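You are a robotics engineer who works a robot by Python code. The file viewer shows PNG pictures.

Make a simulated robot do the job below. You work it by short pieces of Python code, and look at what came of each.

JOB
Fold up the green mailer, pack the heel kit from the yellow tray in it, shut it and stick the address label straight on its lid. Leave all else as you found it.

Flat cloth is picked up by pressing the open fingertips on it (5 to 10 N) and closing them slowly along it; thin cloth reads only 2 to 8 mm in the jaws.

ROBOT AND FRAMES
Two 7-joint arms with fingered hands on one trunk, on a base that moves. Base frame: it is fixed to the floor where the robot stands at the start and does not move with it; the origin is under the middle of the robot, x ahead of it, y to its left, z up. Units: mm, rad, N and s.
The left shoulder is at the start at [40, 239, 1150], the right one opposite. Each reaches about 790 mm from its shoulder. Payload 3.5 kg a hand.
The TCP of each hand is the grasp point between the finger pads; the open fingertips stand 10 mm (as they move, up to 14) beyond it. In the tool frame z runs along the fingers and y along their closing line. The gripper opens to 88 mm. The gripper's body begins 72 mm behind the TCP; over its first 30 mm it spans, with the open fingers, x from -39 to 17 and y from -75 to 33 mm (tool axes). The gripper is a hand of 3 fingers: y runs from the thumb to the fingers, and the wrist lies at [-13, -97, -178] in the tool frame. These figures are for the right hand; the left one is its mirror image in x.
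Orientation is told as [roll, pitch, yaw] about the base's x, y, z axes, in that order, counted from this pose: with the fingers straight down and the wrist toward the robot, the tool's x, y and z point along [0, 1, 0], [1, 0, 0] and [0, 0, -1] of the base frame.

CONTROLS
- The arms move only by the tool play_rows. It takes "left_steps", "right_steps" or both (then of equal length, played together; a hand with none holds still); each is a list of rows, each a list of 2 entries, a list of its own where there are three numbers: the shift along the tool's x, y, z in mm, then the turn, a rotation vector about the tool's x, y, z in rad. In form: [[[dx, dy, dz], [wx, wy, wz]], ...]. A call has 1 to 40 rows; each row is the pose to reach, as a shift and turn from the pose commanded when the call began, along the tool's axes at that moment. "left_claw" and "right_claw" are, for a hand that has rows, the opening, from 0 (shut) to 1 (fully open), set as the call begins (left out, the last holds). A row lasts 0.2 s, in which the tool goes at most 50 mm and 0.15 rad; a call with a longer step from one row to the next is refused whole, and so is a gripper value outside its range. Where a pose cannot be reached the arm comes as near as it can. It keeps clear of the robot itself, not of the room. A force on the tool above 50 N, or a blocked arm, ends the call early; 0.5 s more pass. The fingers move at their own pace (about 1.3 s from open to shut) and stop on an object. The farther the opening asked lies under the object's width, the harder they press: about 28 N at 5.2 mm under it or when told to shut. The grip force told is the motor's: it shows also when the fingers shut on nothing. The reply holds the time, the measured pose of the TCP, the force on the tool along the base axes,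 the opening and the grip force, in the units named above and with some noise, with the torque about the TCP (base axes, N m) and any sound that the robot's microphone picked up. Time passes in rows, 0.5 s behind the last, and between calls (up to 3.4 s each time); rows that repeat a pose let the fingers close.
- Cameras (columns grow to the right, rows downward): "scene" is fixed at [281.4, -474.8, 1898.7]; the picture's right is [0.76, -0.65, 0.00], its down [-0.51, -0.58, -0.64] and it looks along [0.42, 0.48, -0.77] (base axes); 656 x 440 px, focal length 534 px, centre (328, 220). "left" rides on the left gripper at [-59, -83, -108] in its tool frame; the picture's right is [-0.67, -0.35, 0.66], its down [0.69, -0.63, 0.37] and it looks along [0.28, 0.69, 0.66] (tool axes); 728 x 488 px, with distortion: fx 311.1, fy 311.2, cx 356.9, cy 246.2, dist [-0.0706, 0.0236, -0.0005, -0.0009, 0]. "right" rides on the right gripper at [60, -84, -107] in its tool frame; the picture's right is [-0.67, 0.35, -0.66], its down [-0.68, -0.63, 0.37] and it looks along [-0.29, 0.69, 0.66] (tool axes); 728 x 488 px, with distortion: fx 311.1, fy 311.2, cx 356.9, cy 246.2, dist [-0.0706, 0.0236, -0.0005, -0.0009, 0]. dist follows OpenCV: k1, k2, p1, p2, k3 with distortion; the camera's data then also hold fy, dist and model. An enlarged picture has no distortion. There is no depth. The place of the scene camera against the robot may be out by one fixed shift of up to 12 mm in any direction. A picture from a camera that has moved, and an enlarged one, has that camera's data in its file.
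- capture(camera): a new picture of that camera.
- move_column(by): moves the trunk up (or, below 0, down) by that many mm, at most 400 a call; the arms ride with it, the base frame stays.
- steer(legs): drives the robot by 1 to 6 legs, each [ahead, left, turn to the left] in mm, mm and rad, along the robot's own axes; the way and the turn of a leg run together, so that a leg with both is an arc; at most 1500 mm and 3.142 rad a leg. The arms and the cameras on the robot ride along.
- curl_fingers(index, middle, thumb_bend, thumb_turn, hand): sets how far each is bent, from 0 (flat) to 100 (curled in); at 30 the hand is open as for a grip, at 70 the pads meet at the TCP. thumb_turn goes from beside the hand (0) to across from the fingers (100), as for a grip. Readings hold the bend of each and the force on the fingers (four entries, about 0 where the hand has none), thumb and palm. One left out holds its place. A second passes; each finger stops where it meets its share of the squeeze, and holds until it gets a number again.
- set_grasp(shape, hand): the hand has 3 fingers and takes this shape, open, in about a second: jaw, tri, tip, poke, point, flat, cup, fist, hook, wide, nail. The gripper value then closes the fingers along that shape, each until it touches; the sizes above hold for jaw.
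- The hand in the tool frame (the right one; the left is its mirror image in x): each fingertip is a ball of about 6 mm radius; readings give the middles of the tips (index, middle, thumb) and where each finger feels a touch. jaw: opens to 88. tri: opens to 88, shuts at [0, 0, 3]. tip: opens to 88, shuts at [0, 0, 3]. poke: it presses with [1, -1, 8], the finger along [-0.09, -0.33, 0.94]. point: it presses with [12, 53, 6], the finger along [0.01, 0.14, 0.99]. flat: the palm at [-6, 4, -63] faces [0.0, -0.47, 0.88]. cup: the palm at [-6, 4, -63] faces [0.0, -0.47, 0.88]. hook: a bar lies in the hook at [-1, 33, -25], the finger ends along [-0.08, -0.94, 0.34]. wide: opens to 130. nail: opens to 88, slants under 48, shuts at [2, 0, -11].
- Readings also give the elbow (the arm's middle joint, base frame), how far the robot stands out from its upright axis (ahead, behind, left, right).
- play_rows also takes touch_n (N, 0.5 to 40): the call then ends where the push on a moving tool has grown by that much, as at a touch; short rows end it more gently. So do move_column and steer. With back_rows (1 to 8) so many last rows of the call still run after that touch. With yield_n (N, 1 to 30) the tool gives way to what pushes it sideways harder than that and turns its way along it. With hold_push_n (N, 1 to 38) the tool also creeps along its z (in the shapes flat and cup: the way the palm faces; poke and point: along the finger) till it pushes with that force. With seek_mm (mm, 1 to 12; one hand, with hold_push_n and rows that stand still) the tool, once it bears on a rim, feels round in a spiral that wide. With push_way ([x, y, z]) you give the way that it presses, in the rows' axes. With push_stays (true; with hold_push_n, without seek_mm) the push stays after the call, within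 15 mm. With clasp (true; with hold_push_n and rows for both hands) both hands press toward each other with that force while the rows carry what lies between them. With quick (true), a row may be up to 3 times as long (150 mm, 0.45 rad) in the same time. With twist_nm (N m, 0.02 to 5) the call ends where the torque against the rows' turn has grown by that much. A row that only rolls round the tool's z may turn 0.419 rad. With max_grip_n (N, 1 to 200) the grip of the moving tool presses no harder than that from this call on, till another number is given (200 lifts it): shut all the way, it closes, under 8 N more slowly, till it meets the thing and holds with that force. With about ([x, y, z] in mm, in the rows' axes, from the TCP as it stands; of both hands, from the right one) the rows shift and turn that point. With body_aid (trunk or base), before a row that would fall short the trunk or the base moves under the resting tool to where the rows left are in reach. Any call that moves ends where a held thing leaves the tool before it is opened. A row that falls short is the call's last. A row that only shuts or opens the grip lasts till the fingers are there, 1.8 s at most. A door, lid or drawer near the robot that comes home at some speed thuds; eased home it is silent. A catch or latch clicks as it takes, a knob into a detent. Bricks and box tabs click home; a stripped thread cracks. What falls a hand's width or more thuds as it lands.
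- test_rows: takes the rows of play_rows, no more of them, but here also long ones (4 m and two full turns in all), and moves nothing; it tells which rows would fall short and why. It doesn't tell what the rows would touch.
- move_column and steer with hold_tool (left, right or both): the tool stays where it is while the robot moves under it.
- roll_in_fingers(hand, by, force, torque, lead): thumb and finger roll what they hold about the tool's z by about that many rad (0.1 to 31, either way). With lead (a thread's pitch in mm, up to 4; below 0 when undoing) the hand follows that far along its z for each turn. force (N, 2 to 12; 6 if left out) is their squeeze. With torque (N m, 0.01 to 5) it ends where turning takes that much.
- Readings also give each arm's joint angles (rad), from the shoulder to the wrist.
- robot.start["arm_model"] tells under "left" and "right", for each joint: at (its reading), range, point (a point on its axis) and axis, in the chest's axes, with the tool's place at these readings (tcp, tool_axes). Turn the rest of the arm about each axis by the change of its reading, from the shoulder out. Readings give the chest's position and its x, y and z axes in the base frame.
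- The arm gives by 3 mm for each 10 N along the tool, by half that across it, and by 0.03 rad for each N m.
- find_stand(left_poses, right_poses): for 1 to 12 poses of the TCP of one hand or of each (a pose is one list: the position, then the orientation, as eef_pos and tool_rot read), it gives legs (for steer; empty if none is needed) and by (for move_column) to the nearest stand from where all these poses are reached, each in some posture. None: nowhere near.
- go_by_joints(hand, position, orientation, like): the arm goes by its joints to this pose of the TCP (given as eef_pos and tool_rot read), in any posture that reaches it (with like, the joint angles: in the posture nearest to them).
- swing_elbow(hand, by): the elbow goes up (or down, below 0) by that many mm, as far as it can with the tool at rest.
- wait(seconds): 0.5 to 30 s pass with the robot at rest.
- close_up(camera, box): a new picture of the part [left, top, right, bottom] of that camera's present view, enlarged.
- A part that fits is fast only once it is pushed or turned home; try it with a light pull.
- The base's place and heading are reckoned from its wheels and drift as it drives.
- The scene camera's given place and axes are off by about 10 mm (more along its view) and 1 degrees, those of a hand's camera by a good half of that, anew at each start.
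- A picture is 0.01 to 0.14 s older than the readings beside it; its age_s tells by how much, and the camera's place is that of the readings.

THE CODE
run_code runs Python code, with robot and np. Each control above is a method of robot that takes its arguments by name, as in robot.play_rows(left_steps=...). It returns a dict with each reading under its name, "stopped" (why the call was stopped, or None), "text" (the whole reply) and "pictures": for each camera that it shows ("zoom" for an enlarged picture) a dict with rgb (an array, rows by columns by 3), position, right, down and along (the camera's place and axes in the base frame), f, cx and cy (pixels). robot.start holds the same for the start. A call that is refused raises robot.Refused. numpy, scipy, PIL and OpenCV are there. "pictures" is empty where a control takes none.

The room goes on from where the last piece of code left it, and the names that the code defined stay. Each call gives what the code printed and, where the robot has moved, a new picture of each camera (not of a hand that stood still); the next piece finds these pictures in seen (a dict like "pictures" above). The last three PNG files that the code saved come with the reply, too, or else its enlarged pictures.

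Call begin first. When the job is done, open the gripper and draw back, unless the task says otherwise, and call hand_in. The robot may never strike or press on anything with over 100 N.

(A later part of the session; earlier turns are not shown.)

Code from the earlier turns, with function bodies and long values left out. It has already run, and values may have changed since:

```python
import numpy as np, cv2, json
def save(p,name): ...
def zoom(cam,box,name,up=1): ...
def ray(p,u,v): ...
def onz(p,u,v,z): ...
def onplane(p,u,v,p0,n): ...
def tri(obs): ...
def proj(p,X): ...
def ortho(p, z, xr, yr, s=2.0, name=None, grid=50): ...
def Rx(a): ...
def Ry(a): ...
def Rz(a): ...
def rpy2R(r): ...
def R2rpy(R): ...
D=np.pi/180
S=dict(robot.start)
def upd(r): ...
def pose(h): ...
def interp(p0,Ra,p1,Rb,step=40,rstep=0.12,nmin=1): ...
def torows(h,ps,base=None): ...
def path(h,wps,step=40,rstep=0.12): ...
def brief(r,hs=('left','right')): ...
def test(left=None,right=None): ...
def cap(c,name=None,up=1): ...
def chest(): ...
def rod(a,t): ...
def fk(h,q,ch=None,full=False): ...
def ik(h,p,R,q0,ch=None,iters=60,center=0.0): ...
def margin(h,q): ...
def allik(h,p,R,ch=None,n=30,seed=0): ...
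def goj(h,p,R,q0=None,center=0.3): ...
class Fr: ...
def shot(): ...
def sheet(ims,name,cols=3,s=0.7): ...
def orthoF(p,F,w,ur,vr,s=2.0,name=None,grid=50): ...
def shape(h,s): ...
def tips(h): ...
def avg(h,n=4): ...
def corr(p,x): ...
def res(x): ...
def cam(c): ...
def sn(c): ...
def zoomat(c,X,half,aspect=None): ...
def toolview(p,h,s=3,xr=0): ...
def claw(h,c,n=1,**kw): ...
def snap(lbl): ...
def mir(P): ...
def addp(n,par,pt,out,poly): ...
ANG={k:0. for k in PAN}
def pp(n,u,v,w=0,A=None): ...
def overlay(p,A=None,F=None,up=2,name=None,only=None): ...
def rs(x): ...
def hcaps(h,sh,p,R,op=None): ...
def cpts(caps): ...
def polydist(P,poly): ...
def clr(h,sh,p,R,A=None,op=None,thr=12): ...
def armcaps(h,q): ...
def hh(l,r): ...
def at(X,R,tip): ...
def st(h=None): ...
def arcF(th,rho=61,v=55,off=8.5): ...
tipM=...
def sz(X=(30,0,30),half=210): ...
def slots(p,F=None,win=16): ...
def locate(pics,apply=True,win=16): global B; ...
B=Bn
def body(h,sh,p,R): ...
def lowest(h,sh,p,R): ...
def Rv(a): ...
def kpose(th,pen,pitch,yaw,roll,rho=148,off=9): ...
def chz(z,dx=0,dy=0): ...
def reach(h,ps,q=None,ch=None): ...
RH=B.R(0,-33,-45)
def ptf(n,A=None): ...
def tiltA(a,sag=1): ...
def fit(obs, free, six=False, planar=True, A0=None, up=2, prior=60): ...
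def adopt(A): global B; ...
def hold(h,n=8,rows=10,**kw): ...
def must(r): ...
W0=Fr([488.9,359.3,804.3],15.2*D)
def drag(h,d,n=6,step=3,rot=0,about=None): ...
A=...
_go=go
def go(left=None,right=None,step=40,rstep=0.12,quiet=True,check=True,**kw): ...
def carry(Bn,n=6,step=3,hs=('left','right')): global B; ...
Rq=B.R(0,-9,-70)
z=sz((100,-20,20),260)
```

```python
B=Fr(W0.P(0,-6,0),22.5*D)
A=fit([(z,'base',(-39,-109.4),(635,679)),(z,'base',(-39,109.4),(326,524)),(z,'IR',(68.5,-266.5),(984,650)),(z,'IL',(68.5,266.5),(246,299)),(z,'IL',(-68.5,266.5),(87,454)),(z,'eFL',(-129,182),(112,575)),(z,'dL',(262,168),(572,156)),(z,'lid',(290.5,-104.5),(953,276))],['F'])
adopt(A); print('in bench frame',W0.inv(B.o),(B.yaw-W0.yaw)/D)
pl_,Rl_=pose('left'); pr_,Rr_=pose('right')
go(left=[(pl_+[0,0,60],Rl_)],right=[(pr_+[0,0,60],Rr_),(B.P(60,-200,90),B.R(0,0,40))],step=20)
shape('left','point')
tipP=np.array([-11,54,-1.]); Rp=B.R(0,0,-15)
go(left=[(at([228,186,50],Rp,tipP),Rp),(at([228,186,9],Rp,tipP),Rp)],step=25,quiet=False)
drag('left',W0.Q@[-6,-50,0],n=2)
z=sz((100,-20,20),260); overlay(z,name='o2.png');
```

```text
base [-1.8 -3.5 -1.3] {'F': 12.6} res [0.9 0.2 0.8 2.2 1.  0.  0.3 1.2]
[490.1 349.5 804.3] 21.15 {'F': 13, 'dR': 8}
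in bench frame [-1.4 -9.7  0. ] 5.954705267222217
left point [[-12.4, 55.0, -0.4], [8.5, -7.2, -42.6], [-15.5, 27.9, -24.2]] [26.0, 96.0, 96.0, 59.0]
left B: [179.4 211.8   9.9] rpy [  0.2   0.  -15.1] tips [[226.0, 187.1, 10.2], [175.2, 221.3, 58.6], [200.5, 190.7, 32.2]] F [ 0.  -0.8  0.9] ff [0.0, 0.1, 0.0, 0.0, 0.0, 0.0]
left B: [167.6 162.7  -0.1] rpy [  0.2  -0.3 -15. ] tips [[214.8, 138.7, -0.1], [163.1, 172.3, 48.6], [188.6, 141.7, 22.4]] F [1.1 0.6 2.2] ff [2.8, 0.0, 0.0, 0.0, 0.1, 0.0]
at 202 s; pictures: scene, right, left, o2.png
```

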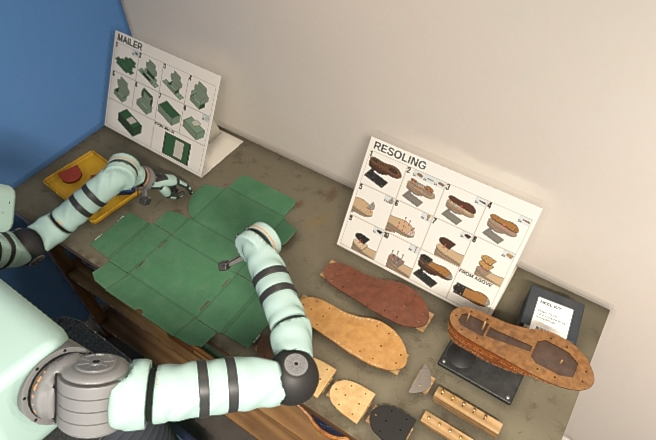

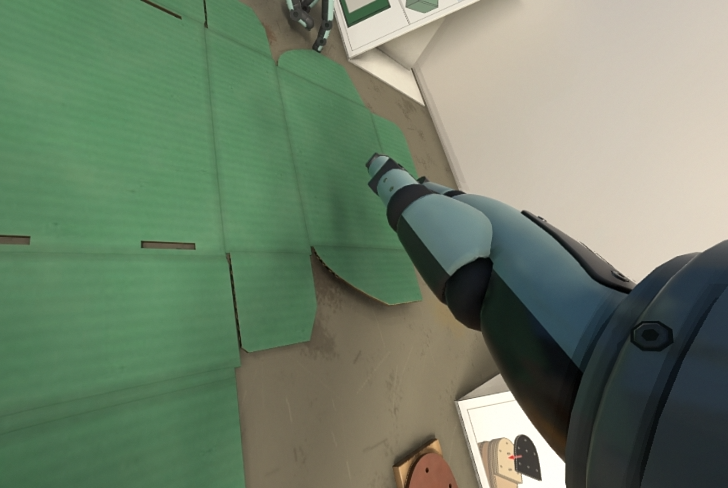

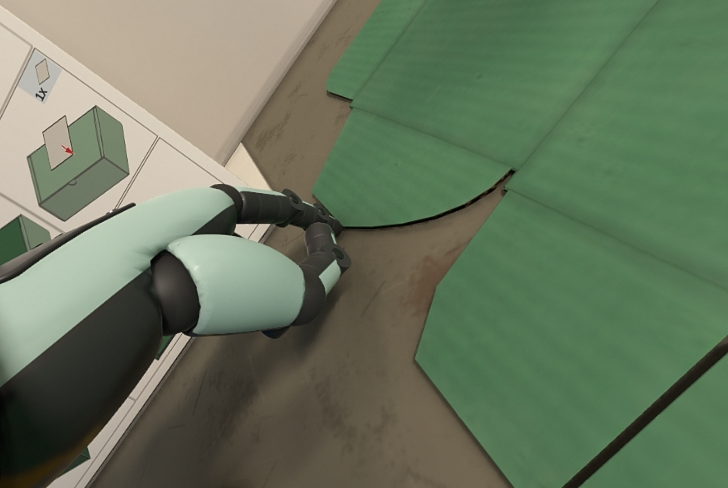

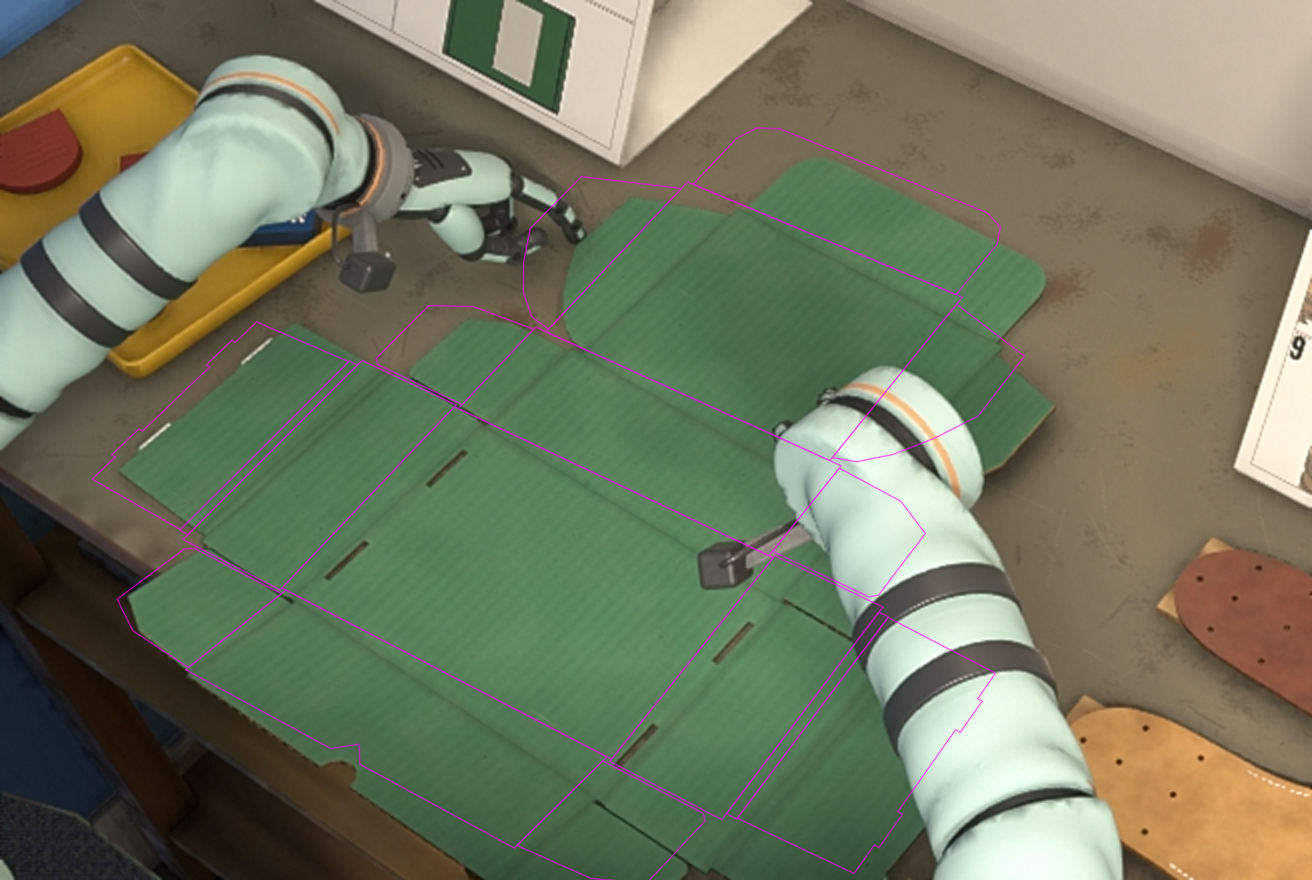

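```python
A=fit([(z,'base',(-39,-109.4),(637,746)),(z,'base',(-39,109.4),(346,561)),(z,'base',(39,109.4),(446,469)),(z,'base',(39,-109.4),(733,643)),(z,'IL',(68.5,266.5),(294,324)),(z,'IL',(-68.5,266.5),(120,469)),(z,'eFL',(-129,182),(128,598)),(z,'dL',(262,168),(632,197)),(z,'lid',(290.5,-104.5),(1006,340))],['F'])
adopt(A); 
p,R=pose('left'); go(left=[(p+B.Q@[-5,10,60],R),(B.P(-60,150,110),B.R(0,-20,-60))])
shape('left','flat'); shape('right','jaw')
locate([cam('right'),cam('left')]);print('in bench frame',W0.inv(B.o),(B.yaw-W0.yaw)/D)
def bookA(k,f=24):
    Q=Ry(k*D); c=np.array([74,0,0.]); return {**ANG,'K':k,'F':f,'T0':(Q,c-Q@c)}
RR=B.R(0,-1.5,75); pR=B.P(108,-40,7)
RL2=B.R(0,-36,-62)
ks=[0,8,16,24,32,40,48,56,62]
psL=[(at(pp('F',-74-54,50,-8.5,A=bookA(k,24 if k else 0)),RL2,tipM),RL2) for k in ks]
for k,q in zip(ks,psL): print(k,clr('left','flat',*q,A=bookA(k)),body('left','flat',*q),clr('right','jaw',pR,RR,A=bookA(k),thr=20))
test(left=[(at([-175,60,60],RL2,tipM),RL2),(at([-170,55,-8],RL2,tipM),RL2)]+psL); test(right=[(pR,RR)])
```

```text
base [-12.3 -16.6  -4.9] {'F': 13.0} res [0.7 0.7 0.6 0.8 1.5 2.  1.  0.5 3.2]
[484.6 329.6 804.3] 16.21 {'F': 13, 'dR': 8}
left flat [[-9.7, 80.1, -18.0], [8.9, 85.5, -12.6], [-34.8, 47.4, -39.3]] [1.0, 3.0, 33.0, 7.0]
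right jaw [[6.5, 55.0, -0.2], [-9.2, 53.2, 3.3], [6.2, -43.7, 3.2]] [27.0, 28.0, 33.0, 91.0]
['s3', 's1', 's2', 's3', 's4'] shift [-0.9 -0.1] turn -0.03 res 0.7
[483.7 329.3 804.3] 16.18082844954062
in bench frame [-12.8 -27.6   0. ] 0.9808284495406202
0 {} ('cam', 37) {'base': ('t2', 14.6), 'K': ('t2', -1.3), 'lid': ('m2', 10.8), 'eKR': ('t2', 17.7)}
8 {'F': ('m2', -1.0)} ('cam', 39) {'base': ('t2', 14.8), 'K': ('t2', -1.3), 'lid': ('m2', 10.8), 'eKR': ('t2', 17.7)}
16 {'F': ('m2', -0.9)} ('cam', 43) {'base': ('t2', 15.0), 'K': ('t2', -1.3), 'lid': ('m2', 10.8), 'eKR': ('t2', 17.7)}
24 {'F': ('m2', -0.8)} ('cam', 49) {'base': ('t2', 15.1), 'K': ('t2', -1.3), 'lid': ('m2', 10.8), 'eKR': ('t2', 17.7)}
32 {'F': ('m2', -0.8)} ('cam', 58) {'base': ('t2', 15.2), 'K': ('t2', -1.3), 'lid': ('m2', 10.8), 'eKR': ('t2', 17.7)}
40 {'F': ('m2', -0.7)} ('cam', 71) {'base': ('t2', 15.3), 'K': ('t2', -1.3), 'lid': ('m2', 10.8), 'eKR': ('t2', 17.7)}
48 {'F': ('m2', -0.5)} ('cam', 87) {'base': ('t2', 15.4), 'K': ('t2', -1.3), 'lid': ('m2', 10.8), 'eKR': ('t2', 17.7)}
56 {'F': ('m2', -0.4)} ('cam', 105) {'base': ('cam', 7.2), 'F': ('cam', 14.4), 'K': ('t2', -1.3), 'lid': ('m2', 10.8), 'eFR': ('cam', 15.0), 'eKR': ('t2', 17.7), 'SR': ('cam', 7.7)}
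62 {'F': ('m2', -0.3)} ('cam', 120) {'base': ('cam', -5.6), 'F': ('cam', 2.8), 'K': ('t2', -1.3), 'lid': ('m2', 10.8), 'eFR': ('cam', 4.3), 'eKR': ('t2', 17.7), 'SR': ('cam', -5.1)}
every row is in reach
left fingertips at the last pose, as now bent (base frame): [[441.0, 369.0, 990.0], [461.0, 375.0, 992.0], [397.0, 379.0, 986.0]]
every row is in reach
right fingertips at the last pose, as now bent (base frame): [[595.0, 371.0, 812.0], [609.0, 372.0, 811.0], [601.0, 270.0, 810.0]]
at 207 s; pictures: scene, right, left
```

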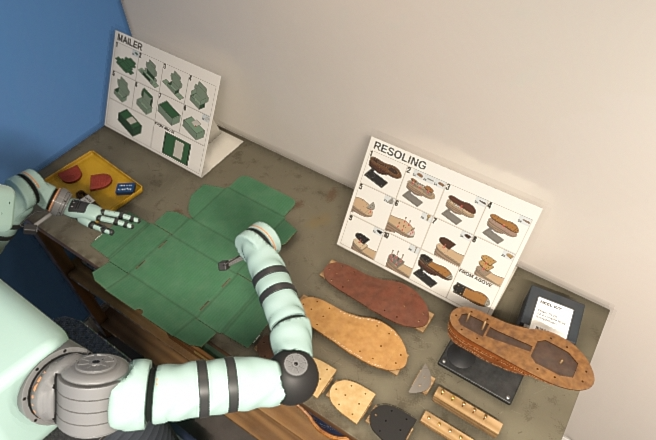

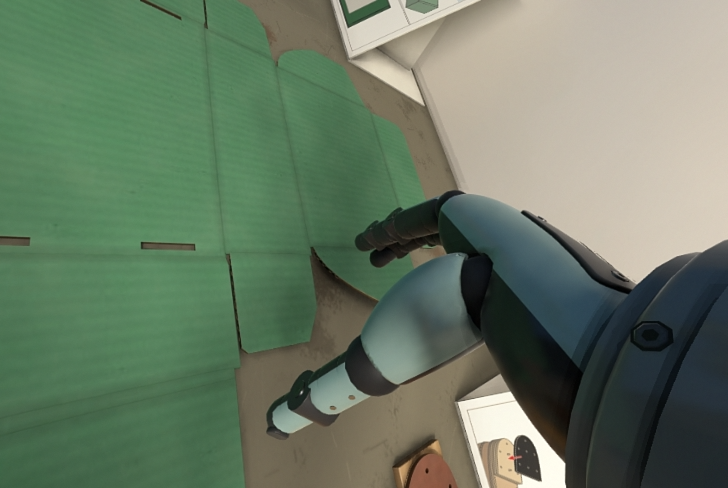

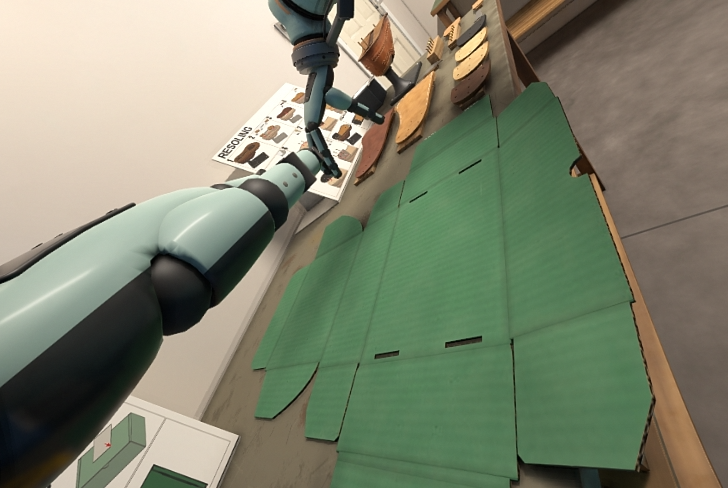

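```python
RR=B.R(0,-2,87)
go(right=[(B.P(106,-35,60),RR),(B.P(106,-35,14),RR)],left=[(at([-178,65,60],RL2,tipM),RL2),(at([-172,55,-10],RL2,tipM),RL2),(at([-128,50,-10],RL2,tipM),RL2)],step=20)
hold('right',18,10)
for kk in([4,8,12,16],[20,24,28,32],[36,40,44]):
    go(left=[(at(pp('F',-74-54,50,-8.5,A=bookA(k,min(24,10+k))),RL2,tipM),RL2) for k in kk],step=8); print(kk[-1]); st()
z=sz((50,-20,60),260); overlay(z,bookA(44),name='o2.png');
```

```text
right B: [107.8 -34.6   5.7] rpy [-0.2 -2.3 86.9] tips [[105.5, 15.9, 5.8], [118.8, 14.8, 5.8], [104.7, -85.9, 2.0]] F [-1.7 -3.9 18. ] ff [0.0, 10.8, 0.1, 0.1, 7.3, 0.0]
16
left B: [-153.2  100.4    6.8] rpy [  0.2 -35.8 -62.1] tips [[-136.6, 49.2, 69.4], [-115.2, 49.2, 72.1], [-176.6, 71.0, 65.7]] F [-0.4  0.1 -1.3] ff [0.0, 1.4, 0.0, 0.0, 0.0, 0.1]
right B: [107.7 -34.4   5.6] rpy [ 0.  -2.1 86.9] tips [[105.5, 16.1, 5.5], [118.7, 15.0, 5.4], [104.7, -85.7, 2.1]] F [-0.6 -3.5 17.4] ff [0.0, 8.7, 0.0, 0.1, 9.1, 0.1]
32
left B: [-126.4   99.9   56.8] rpy [  0.4 -36.2 -62.3] tips [[-110.2, 48.9, 119.7], [-88.8, 48.9, 122.5], [-150.2, 70.8, 115.7]] F [ 0.3  0.4 -0.9] ff [0.0, 1.7, 0.0, 0.0, 0.1, 0.0]
right B: [108.  -34.2   5.8] rpy [ 0.  -2.  86.8] tips [[105.8, 16.4, 5.7], [119.1, 15.2, 5.5], [105.1, -84.9, 3.3]] F [-0.4 -3.3 18.2] ff [0.1, 8.0, 0.0, 0.0, 9.9, 0.0]
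44
left B: [-95.7 100.6  88.9] rpy [ -0.1 -36.2 -61.7] tips [[-78.8, 50.0, 151.9], [-57.7, 50.0, 156.1], [-119.0, 71.6, 148.0]] F [-0.7  0.2 -0.4] ff [0.0, 1.5, 0.0, 0.1, 0.0, 0.0]
right B: [108.1 -34.2   5.8] rpy [ 0.  -1.9 86.8] tips [[105.9, 16.3, 5.6], [119.2, 15.2, 5.4], [105.2, -85.0, 3.4]] F [ 0.8 -2.7 17. ] ff [0.0, 7.0, 0.0, 0.0, 9.7, 0.0]
at 223 s; pictures: scene, right, left, o2.png
```

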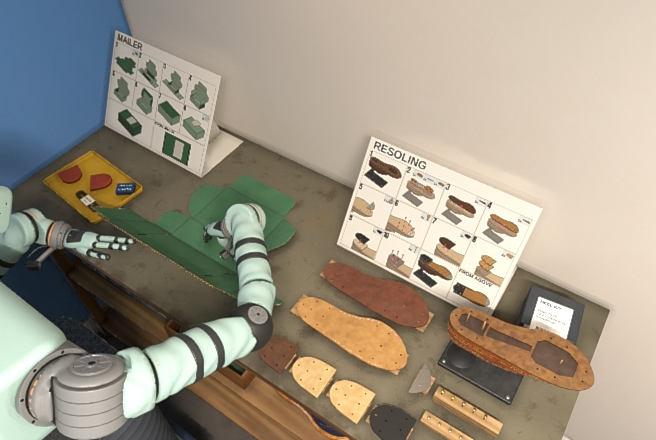

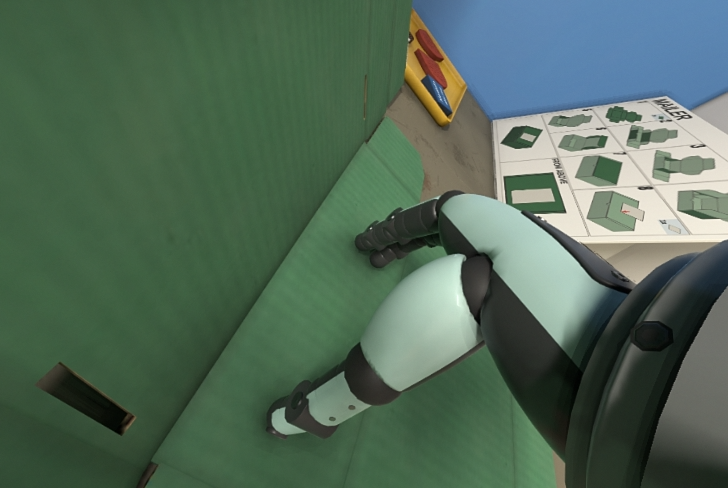

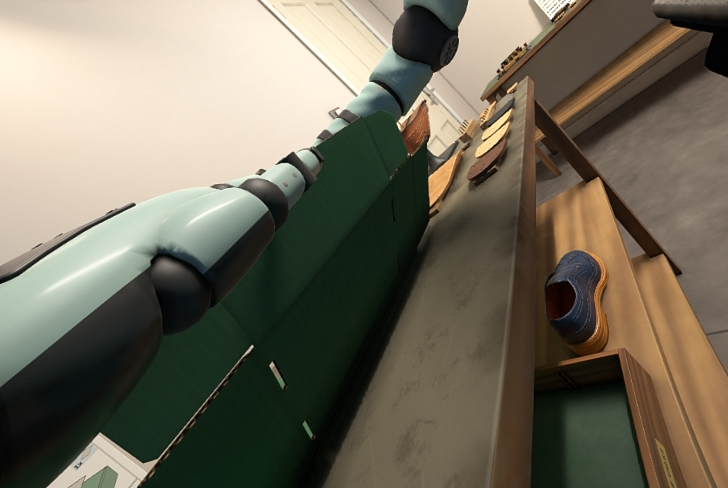

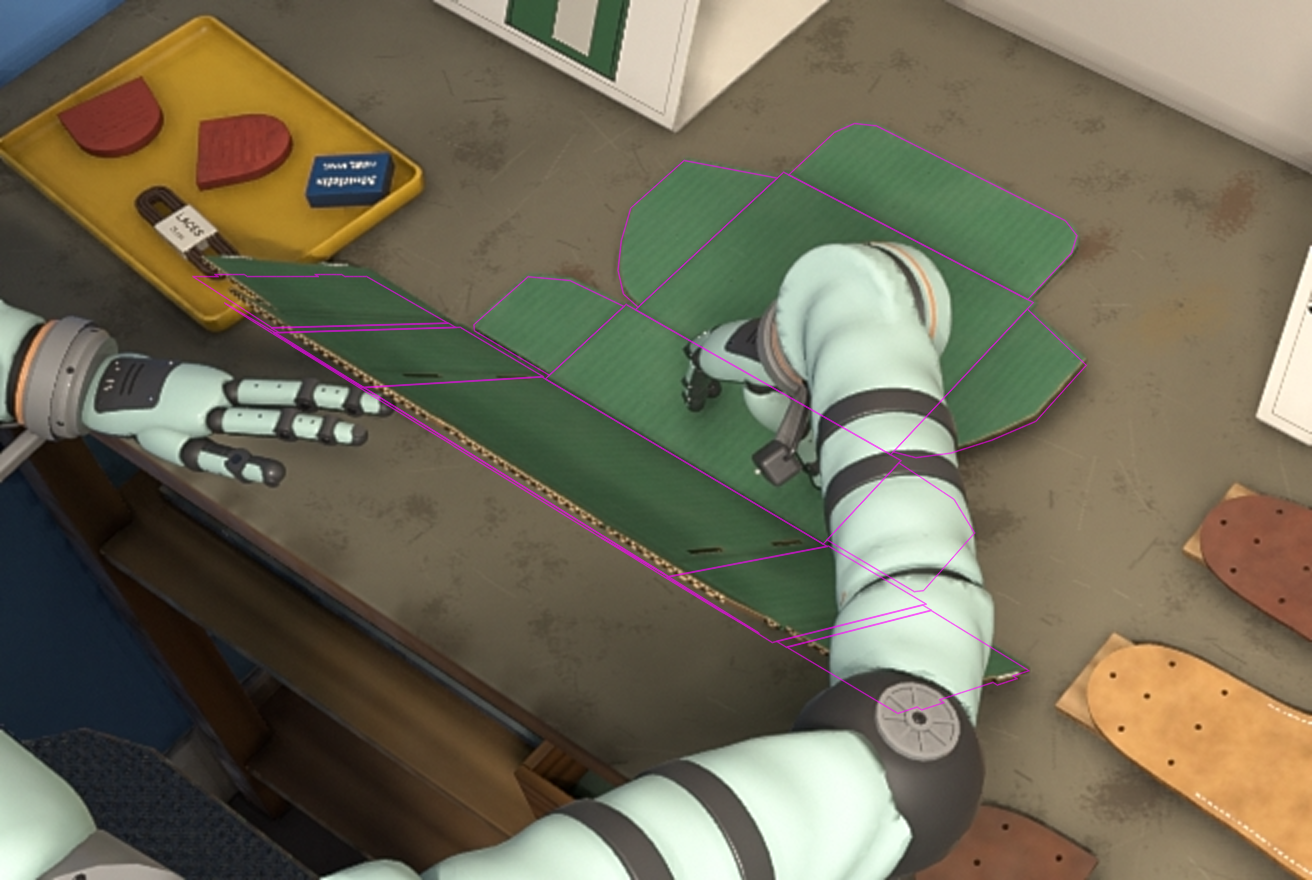

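```python
def lb(k,f=24): return (at(pp('F',-74-54,50,-8.5,A=bookA(k,f)),RL2,tipM),RL2)
go(left=[lb(48),lb(52),lb(55)],step=6); st()
for k in(48,40,34,28,22,16):
    go(left=[lb(k)],step=8); print(k,S['left_finger forces'][:2])
z=sz((50,-20,60),260); overlay(z,bookA(30,12),name='o2.png');
```

```text
left B: [-67.4  99.6 112.5] rpy [ -0.1 -36.  -62.4] tips [[-51.1, 48.6, 175.3], [-30.5, 48.5, 176.2], [-90.9, 70.7, 171.6]] F [-0.6  0.1 -0.5] ff [0.0, 1.0, 0.0, 0.1, 0.0, 0.0]
right B: [108.7 -34.4   6.4] rpy [ 0.1 -2.1 86.7] tips [[106.6, 16.2, 6.4], [119.8, 15.0, 6.2], [105.7, -85.1, 3.8]] F [ 0.8 -2.6 17.3] ff [0.1, 8.6, 0.1, 0.0, 8.6, 0.0]
48 [0.0, 0.9]
40 [0.0, 0.6]
34 [0.0, 0.3]
28 [0.0, 0.0]
22 [0.0, 0.0]
16 [0.1, 0.0]
at 242 s; pictures: scene, left, o2.png
```

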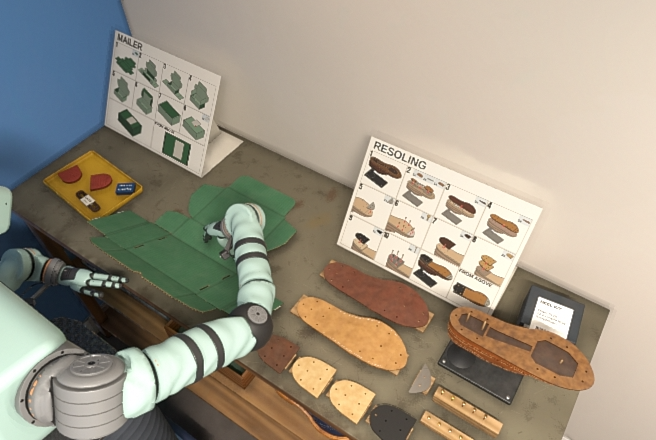

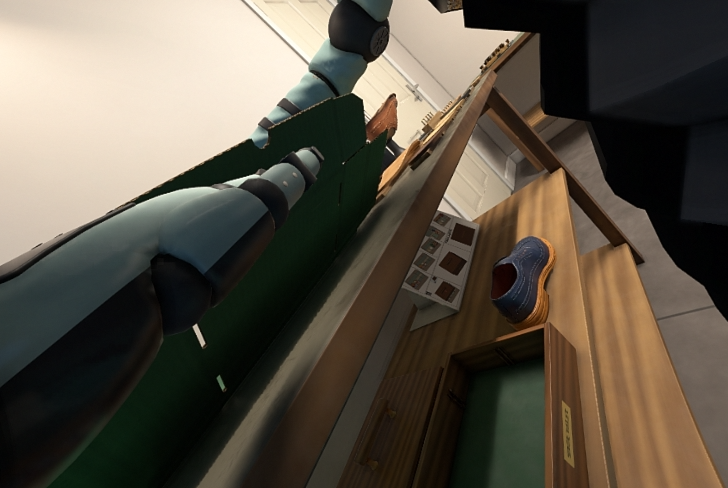

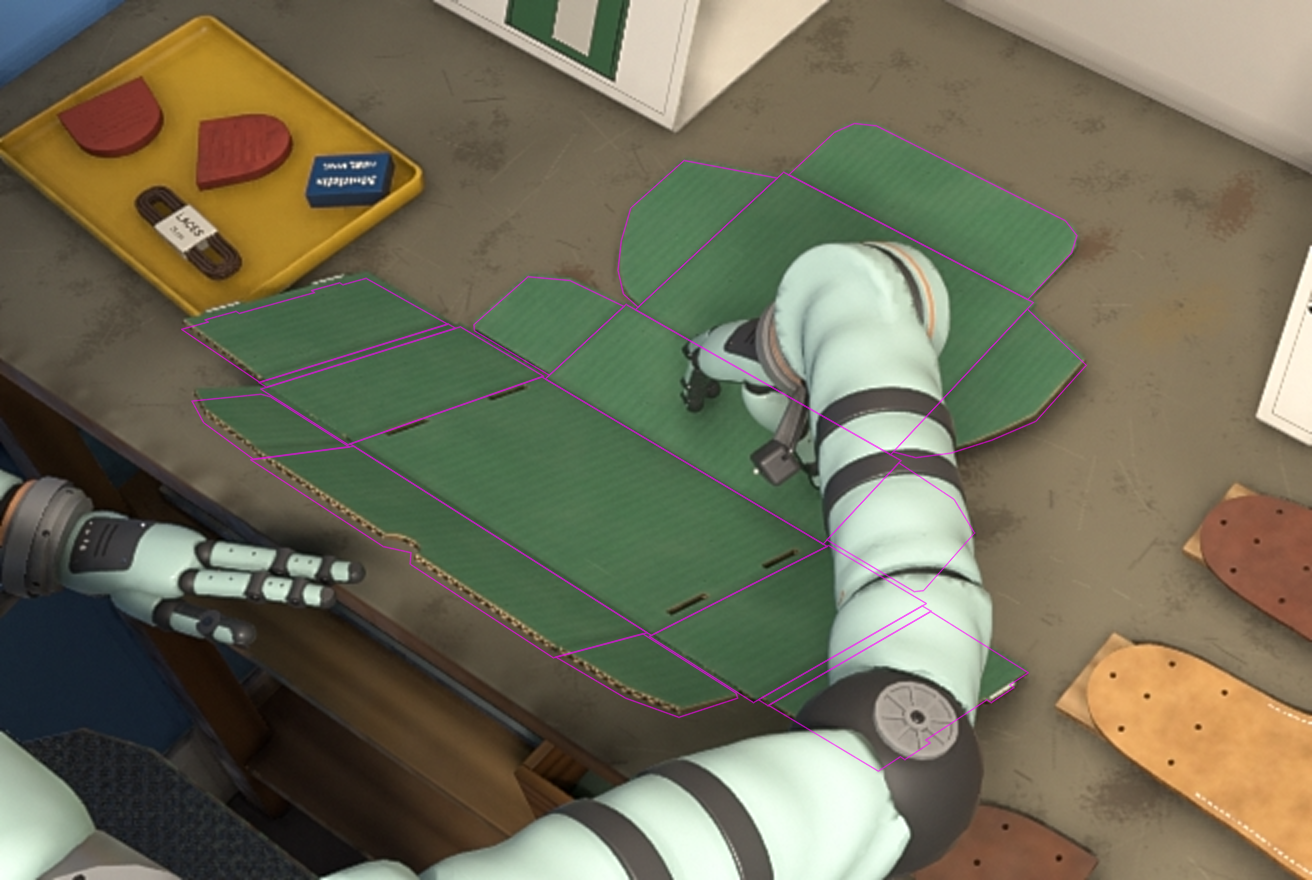

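```python
ANG['K']=31
go(left=[(at([-175,90,70],RL2,tipM),RL2),(at([-150,90,190],RL2,tipM),RL2)],step=30)
shape('left','poke')
tipK=np.array([-2,2,3.]); RH=B.R(0,-27,-50)
go(left=[(at([5,20,110],RH,tipK),RH)],step=30)
p,R=pose('right'); go(right=[(p+[0,0,25],R)],step=3)
go(right=[(p+[0,0,130],R),(B.P(90,-230,170),B.R(0,0,60))],step=25)
z=sz((50,-20,60),260); overlay(z,name='o2.png');
```

```text
Traceback (most recent call last):
  File "code49", line 3, in <module>
    go(left=[(at([-175,90,70],RL2,tipM),RL2),(at([-150,90,190],RL2,tipM),RL2)],step=30)
    ~~^^^^^^^^^^^^^^^^^^^^^^^^^^^^^^^^^^^^^^^^^^^^^^^^^^^^^^^^^^^^^^^^^^^^^^^^^^^^^^^^^
  File "code44", line 11, in go
    if 'short' in t: raise RuntimeError('not moved (%d rows): '%len(ps)+t.split('\n')[0])
                     ^^^^^^^^^^^^^^^^^^^^^^^^^^^^^^^^^^^^^^^^^^^^^^^^^^^^^^^^^^^^^^^^^^^^
RuntimeError: not moved (8 rows): left hand would fall short: row 5, 6, 7, 8 (row 5: joint 4 at its end (1 is at the shoulder); short by 6.0 mm and 0.0 rad; the last pose is in reach with the trunk moved by 50.0 mm; with body_aid the robot looks for a place from which the rows are in reach)
at 244 s; pictures: scene
```

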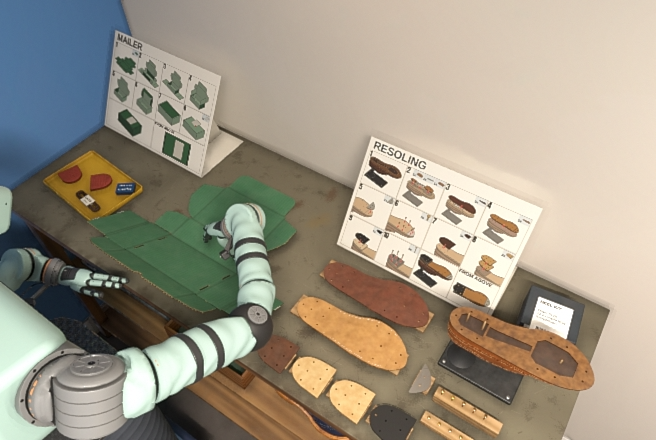

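```python
RL3=B.R(0,-36,-80)
go(left=[(at([-172,130,60],RL3,tipM),RL3)],step=30)
p,R=pose('right'); go(right=[(p+[0,0,25],R)],step=3)
go(right=[(p+B.Q@[0,-20,150],R),(B.P(70,-240,170),B.R(0,0,60))],step=25)
z=sz((50,-20,60),260); overlay(z,name='o2.png');
```

```text
at 256 s; pictures: scene, right, left, o2.png
```

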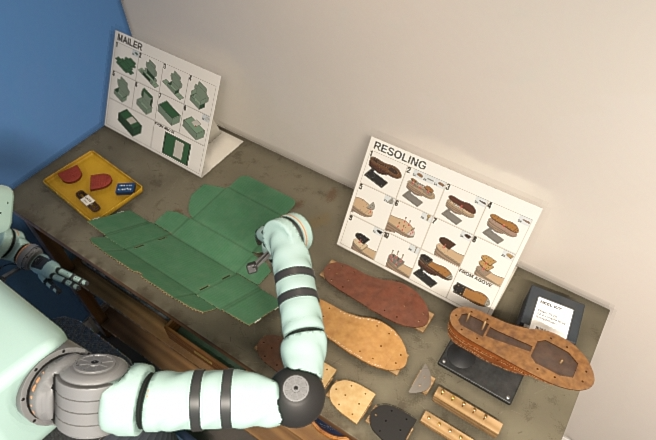

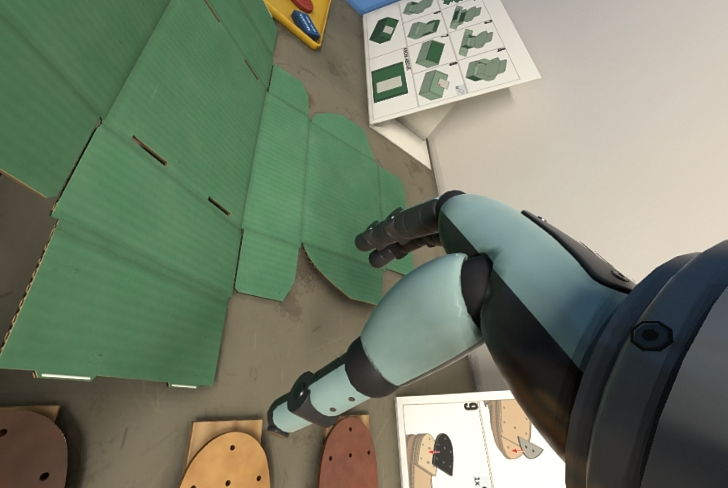

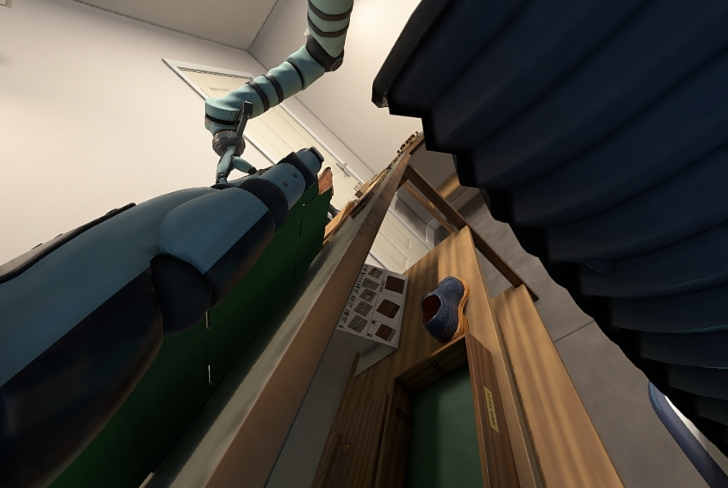

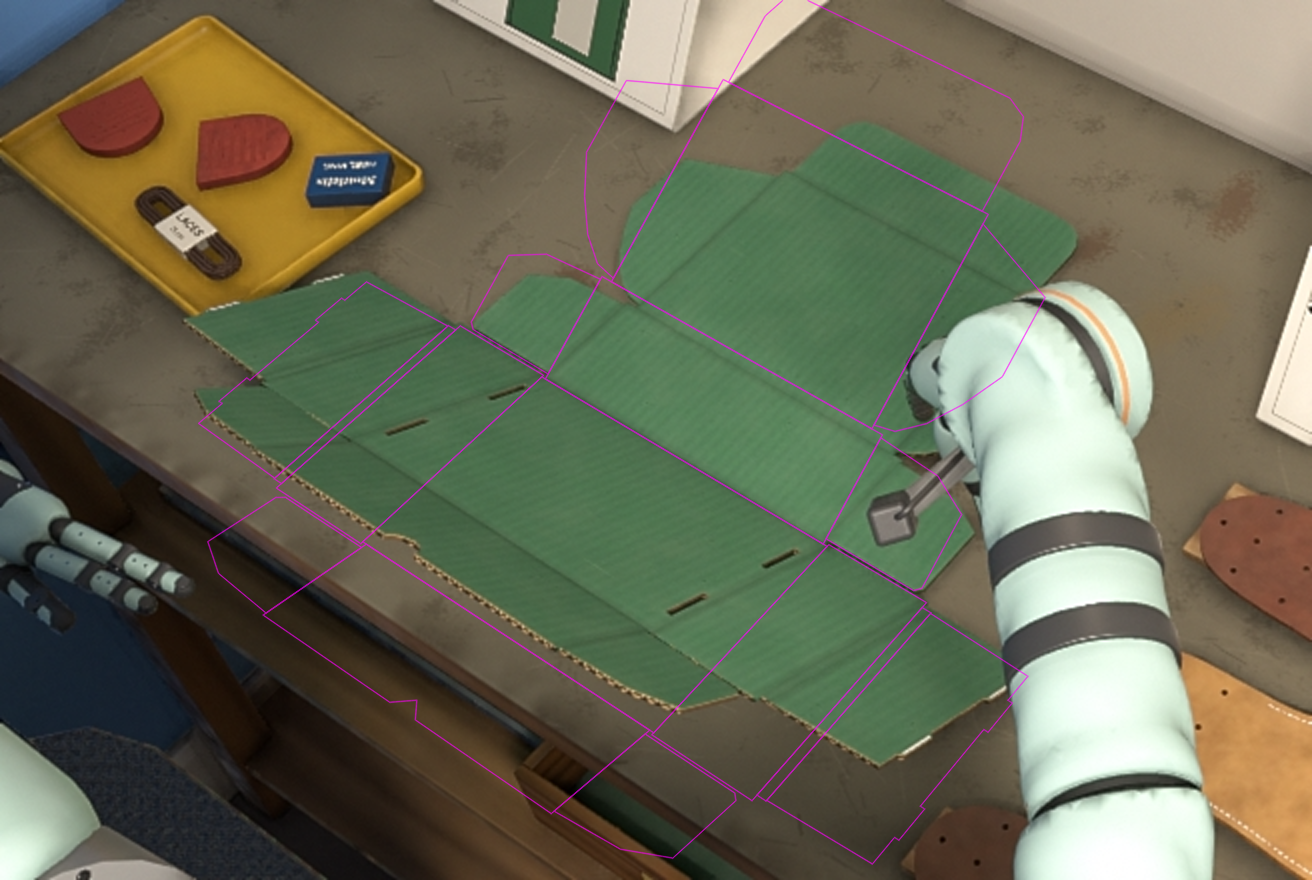

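```python
r=upd(robot.move_column(by=60)); 
shape('left','poke'); st('left')
tipK=np.array([-2,2,3.]); RH=B.R(0,-27,-50)
A31=bookA(31,12)
wp=[(B.P(-180,170,175),B.R(0,-30,-70)),(at([-20,60,175],RH,tipK),RH),(at(pp('base',0,20,25,A=A31)+[0,0,40],B.R(0,-5,-60),tipK),B.R(0,-5,-60))]
for q in path('left',wp,40,0.2): print(clr('left','poke',*q,A=A31,thr=15),body('left','poke',*q),end='; ')
test(left=wp)
for k in(31,20,10,0):
    R=B.R(0,-27+k,-55); print(k,clr('left','poke',at(pp('base',0,20,6,A=bookA(k,12)),R,tipK),R,A={**bookA(k,12),'K':31},thr=20))
```

```text
left poke [[-1.7, 2.7, 2.5], [6.7, -2.6, -34.8], [-9.3, 1.9, -32.2]] [70.0, 90.0, 100.0, 93.0]
left B: [-189.   189.9   58.7] rpy [ -0.2 -36.  -80. ] tips [[-190.1, 186.0, 58.3], [-186.2, 213.3, 85.3], [-201.1, 205.4, 85.9]] F [ 0.2  0.3 -0.5] ff [0.0, 0.0, 0.0, 0.1, 0.1, 0.0]
{} ('i0', 102); {} ('palm', 100); {} ('palm', 97); {} ('cam', 94); {} ('cam', 83); {} ('cam', 81); {} ('cam', 87); {} ('cam', 103); {} ('cam', 125); {} ('cam', 148); {} ('cam', 174); every row is in reach
left fingertips at the last pose, as now bent (base frame): [[497.0, 355.0, 904.0], [498.0, 366.0, 946.0], [490.0, 356.0, 941.0]]
31 {'base': ('i2', -0.0)}
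20 {'base': ('i2', -0.0)}
10 {'base': ('i2', -0.0)}
0 {'base': ('i2', -0.0)}
at 261 s; pictures: scene, right, left
```

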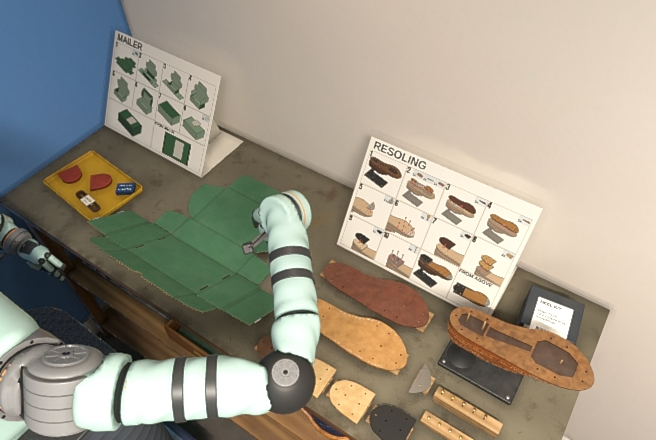

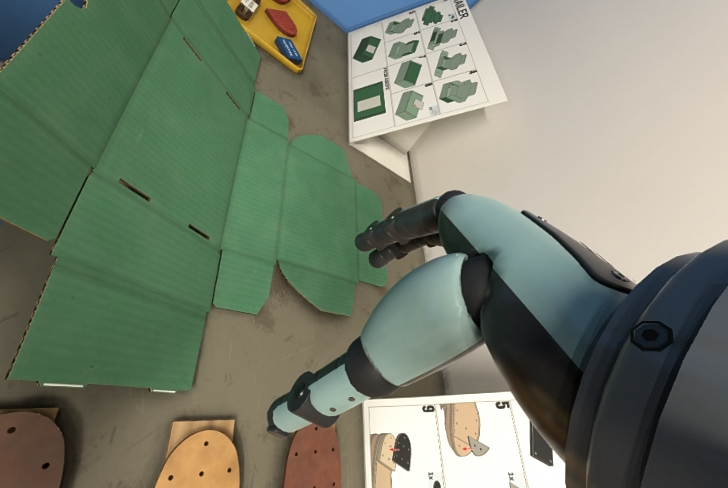

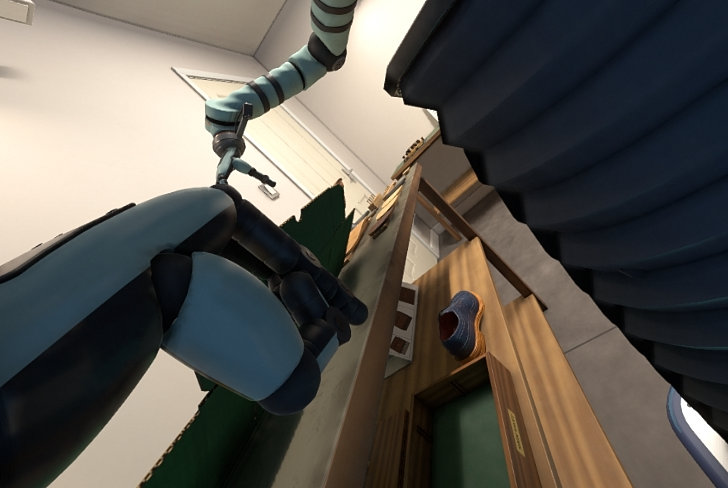

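```python
go(left=wp,step=30)
ws=[]
for k in(33,25,18,12,6,1):
    R=B.R(0,-27+k*0.9,-55); ws.append((at(pp('base',0,20,7,A=bookA(k,12)),R,tipK),R))
go(left=ws,step=6,quiet=False)
z=sz((50,-20,60),260); overlay(z,name='o2.png'); locate([cam('right'),cam('left')])
```

```text
left B: [ 1.1 23.5 11. ] rpy [ -0.1 -25.8 -54.7] tips [[0.5, 21.6, 8.5], [-5.0, 43.9, 45.7], [-13.1, 35.5, 40.9]] F [ 0.1 -0.4  0.3] ff [0.0, 0.0, 0.0, 0.0, 0.1, 0.1]
['s3', 's4', 's3', 's4'] shift [0.3 0.1] turn -0.47 res 1.0
[484.  329.5 804.3] 15.712886057724738
at 277 s; pictures: scene, left, o2.png
```

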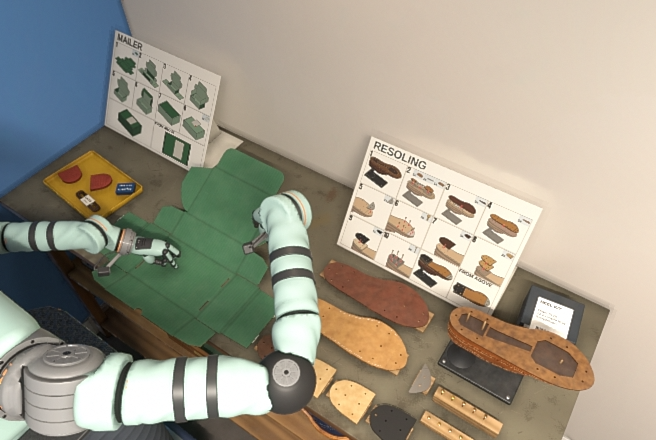

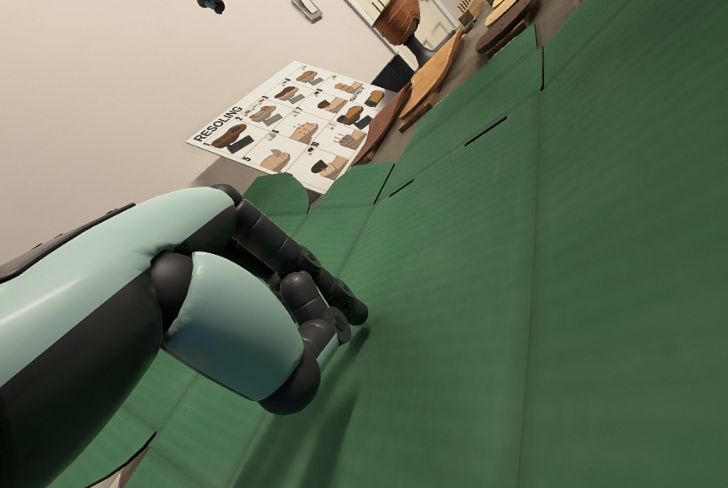

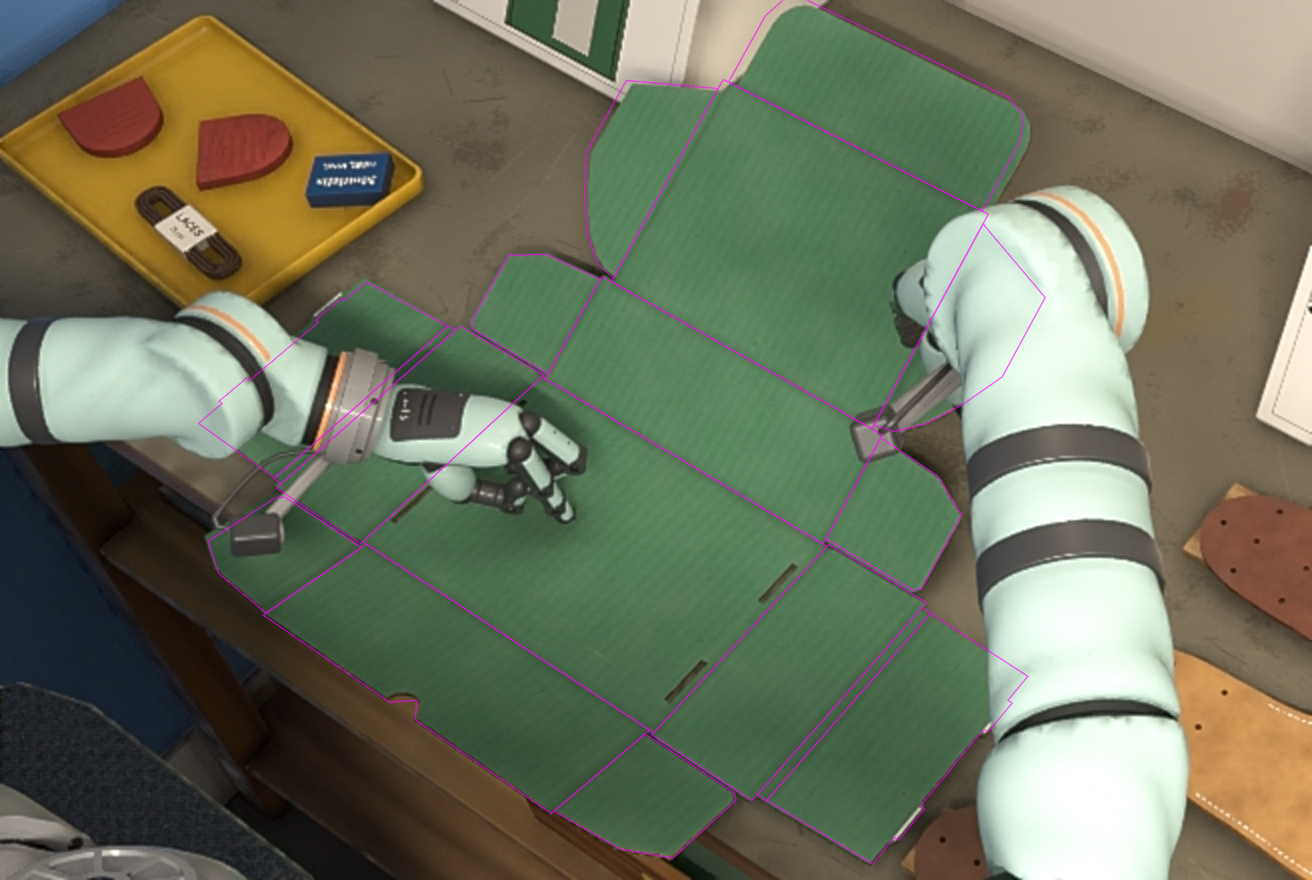

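```python
go(left=[(at([-12,15,30],RH,tipK),RH)],right=[(B.P(60,-280,170),B.R(0,-10,70))],step=30)
r=upd(robot.move_column(by=-55,hold_tool='both')); print(r['stopped'])
shape('right','flat')
tipI=np.array([10,80,-17.])
def kpose(th,v,pitch,yaw,roll,rho=112,off=9):
    R=Rv(roll)@B.R(0,pitch,yaw); t=th*D
    X=[74+rho*np.cos(t)+off*np.sin(t),v,rho*np.sin(t)-off*np.cos(t)]
    return at(X,R,tipI),R
KP=[(25,-200,-28,75,8),(25,-150,-28,75,8),(25,-88,-28,78,8),(33,-88,-35,82,15),(45,-88,-41,86,30),(60,-88,-44,90,48),(80,-88,-44,90,70),(100,-88,-44,90,90),(115,-88,-44,90,105),(130,-88,-44,90,120)]
psK=[kpose(*k) for k in KP]; pH=at([-12,15,5],RH,tipK)
for k,q in zip(KP,psK):
    AA={**ANG,'K':max(31,k[0])}
    print(k[0],clr('right','flat',*q,A=AA),lowest('right','flat',*q),'| hold',clr('left','poke',pH,RH,A=AA,thr=25))
test(right=psK)
```

```text
None
right flat [[8.0, 77.3, -16.5], [-8.8, 86.0, -14.5], [41.2, 43.0, -38.7]] [3.0, 3.0, 32.0, 10.0]
25 {} ('cam', 14.0) | hold {'base': ('i2', -1.0), 'F': ('t0', 24.4)}
25 {} ('cam', 14.0) | hold {'base': ('i2', -1.0), 'F': ('t0', 24.4)}
25 {'K': ('t2', 5.2), 'lid': ('i1', 4.1), 'eKR': ('t0', 0.2), 'dR': ('palm', -4.4)} ('cam', 15.3) | hold {'base': ('i2', -1.0), 'F': ('t0', 24.4)}
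33 {'K': ('t2', 7.4), 'lid': ('i1', -4.5), 'eKR': ('t0', 3.6), 'dR': ('t2', -5.6)} ('cam', -0.3) | hold {'base': ('i2', -1.0), 'F': ('t0', 24.4)}
45 {'K': ('t2', 10.2), 'lid': ('i1', -2.7), 'eKR': ('t2', 7.1), 'dR': ('i1', -2.6)} ('cam', -7.8) | hold {'base': ('i2', -1.0), 'F': ('t0', 24.4)}
60 {'lid': ('i1', -1.9), 'eKR': ('t2', 10.9), 'dR': ('i1', -1.4)} ('cam', 6.8) | hold {'base': ('i2', -1.0), 'F': ('t0', 24.4)}
80 {'lid': ('i1', -1.9), 'eKR': ('t2', 11.4), 'dR': ('i1', -1.5)} ('cam', 28.2) | hold {'base': ('i2', -1.0), 'F': ('t0', 24.4)}
100 {'lid': ('i1', -1.9), 'eKR': ('t2', 11.4), 'dR': ('i1', -1.5)} ('cam', 44.2) | hold {'base': ('i2', -1.0), 'F': ('t0', 24.4)}
115 {'lid': ('i1', -1.9), 'eKR': ('t2', 11.4), 'dR': ('i1', -1.5)} ('cam', 51.5) | hold {'base': ('i2', -1.0), 'F': ('t0', 24.4)}
130 {'lid': ('i1', -1.9), 'eKR': ('t2', 11.4), 'dR': ('i1', -1.5)} ('cam', 54.3) | hold {'base': ('i2', -1.0), 'F': ('t0', 24.4), 'K': ('m0', 20.5), 'lid': ('palm', 1.9), 'dL': ('wrist', 15.4)}
every row is in reach
right fingertips at the last pose, as now bent (base frame): [[516.0, 246.0, 897.0], [502.0, 250.0, 911.0], [550.0, 214.0, 874.0]]
at 285 s; pictures: scene, right, left
```

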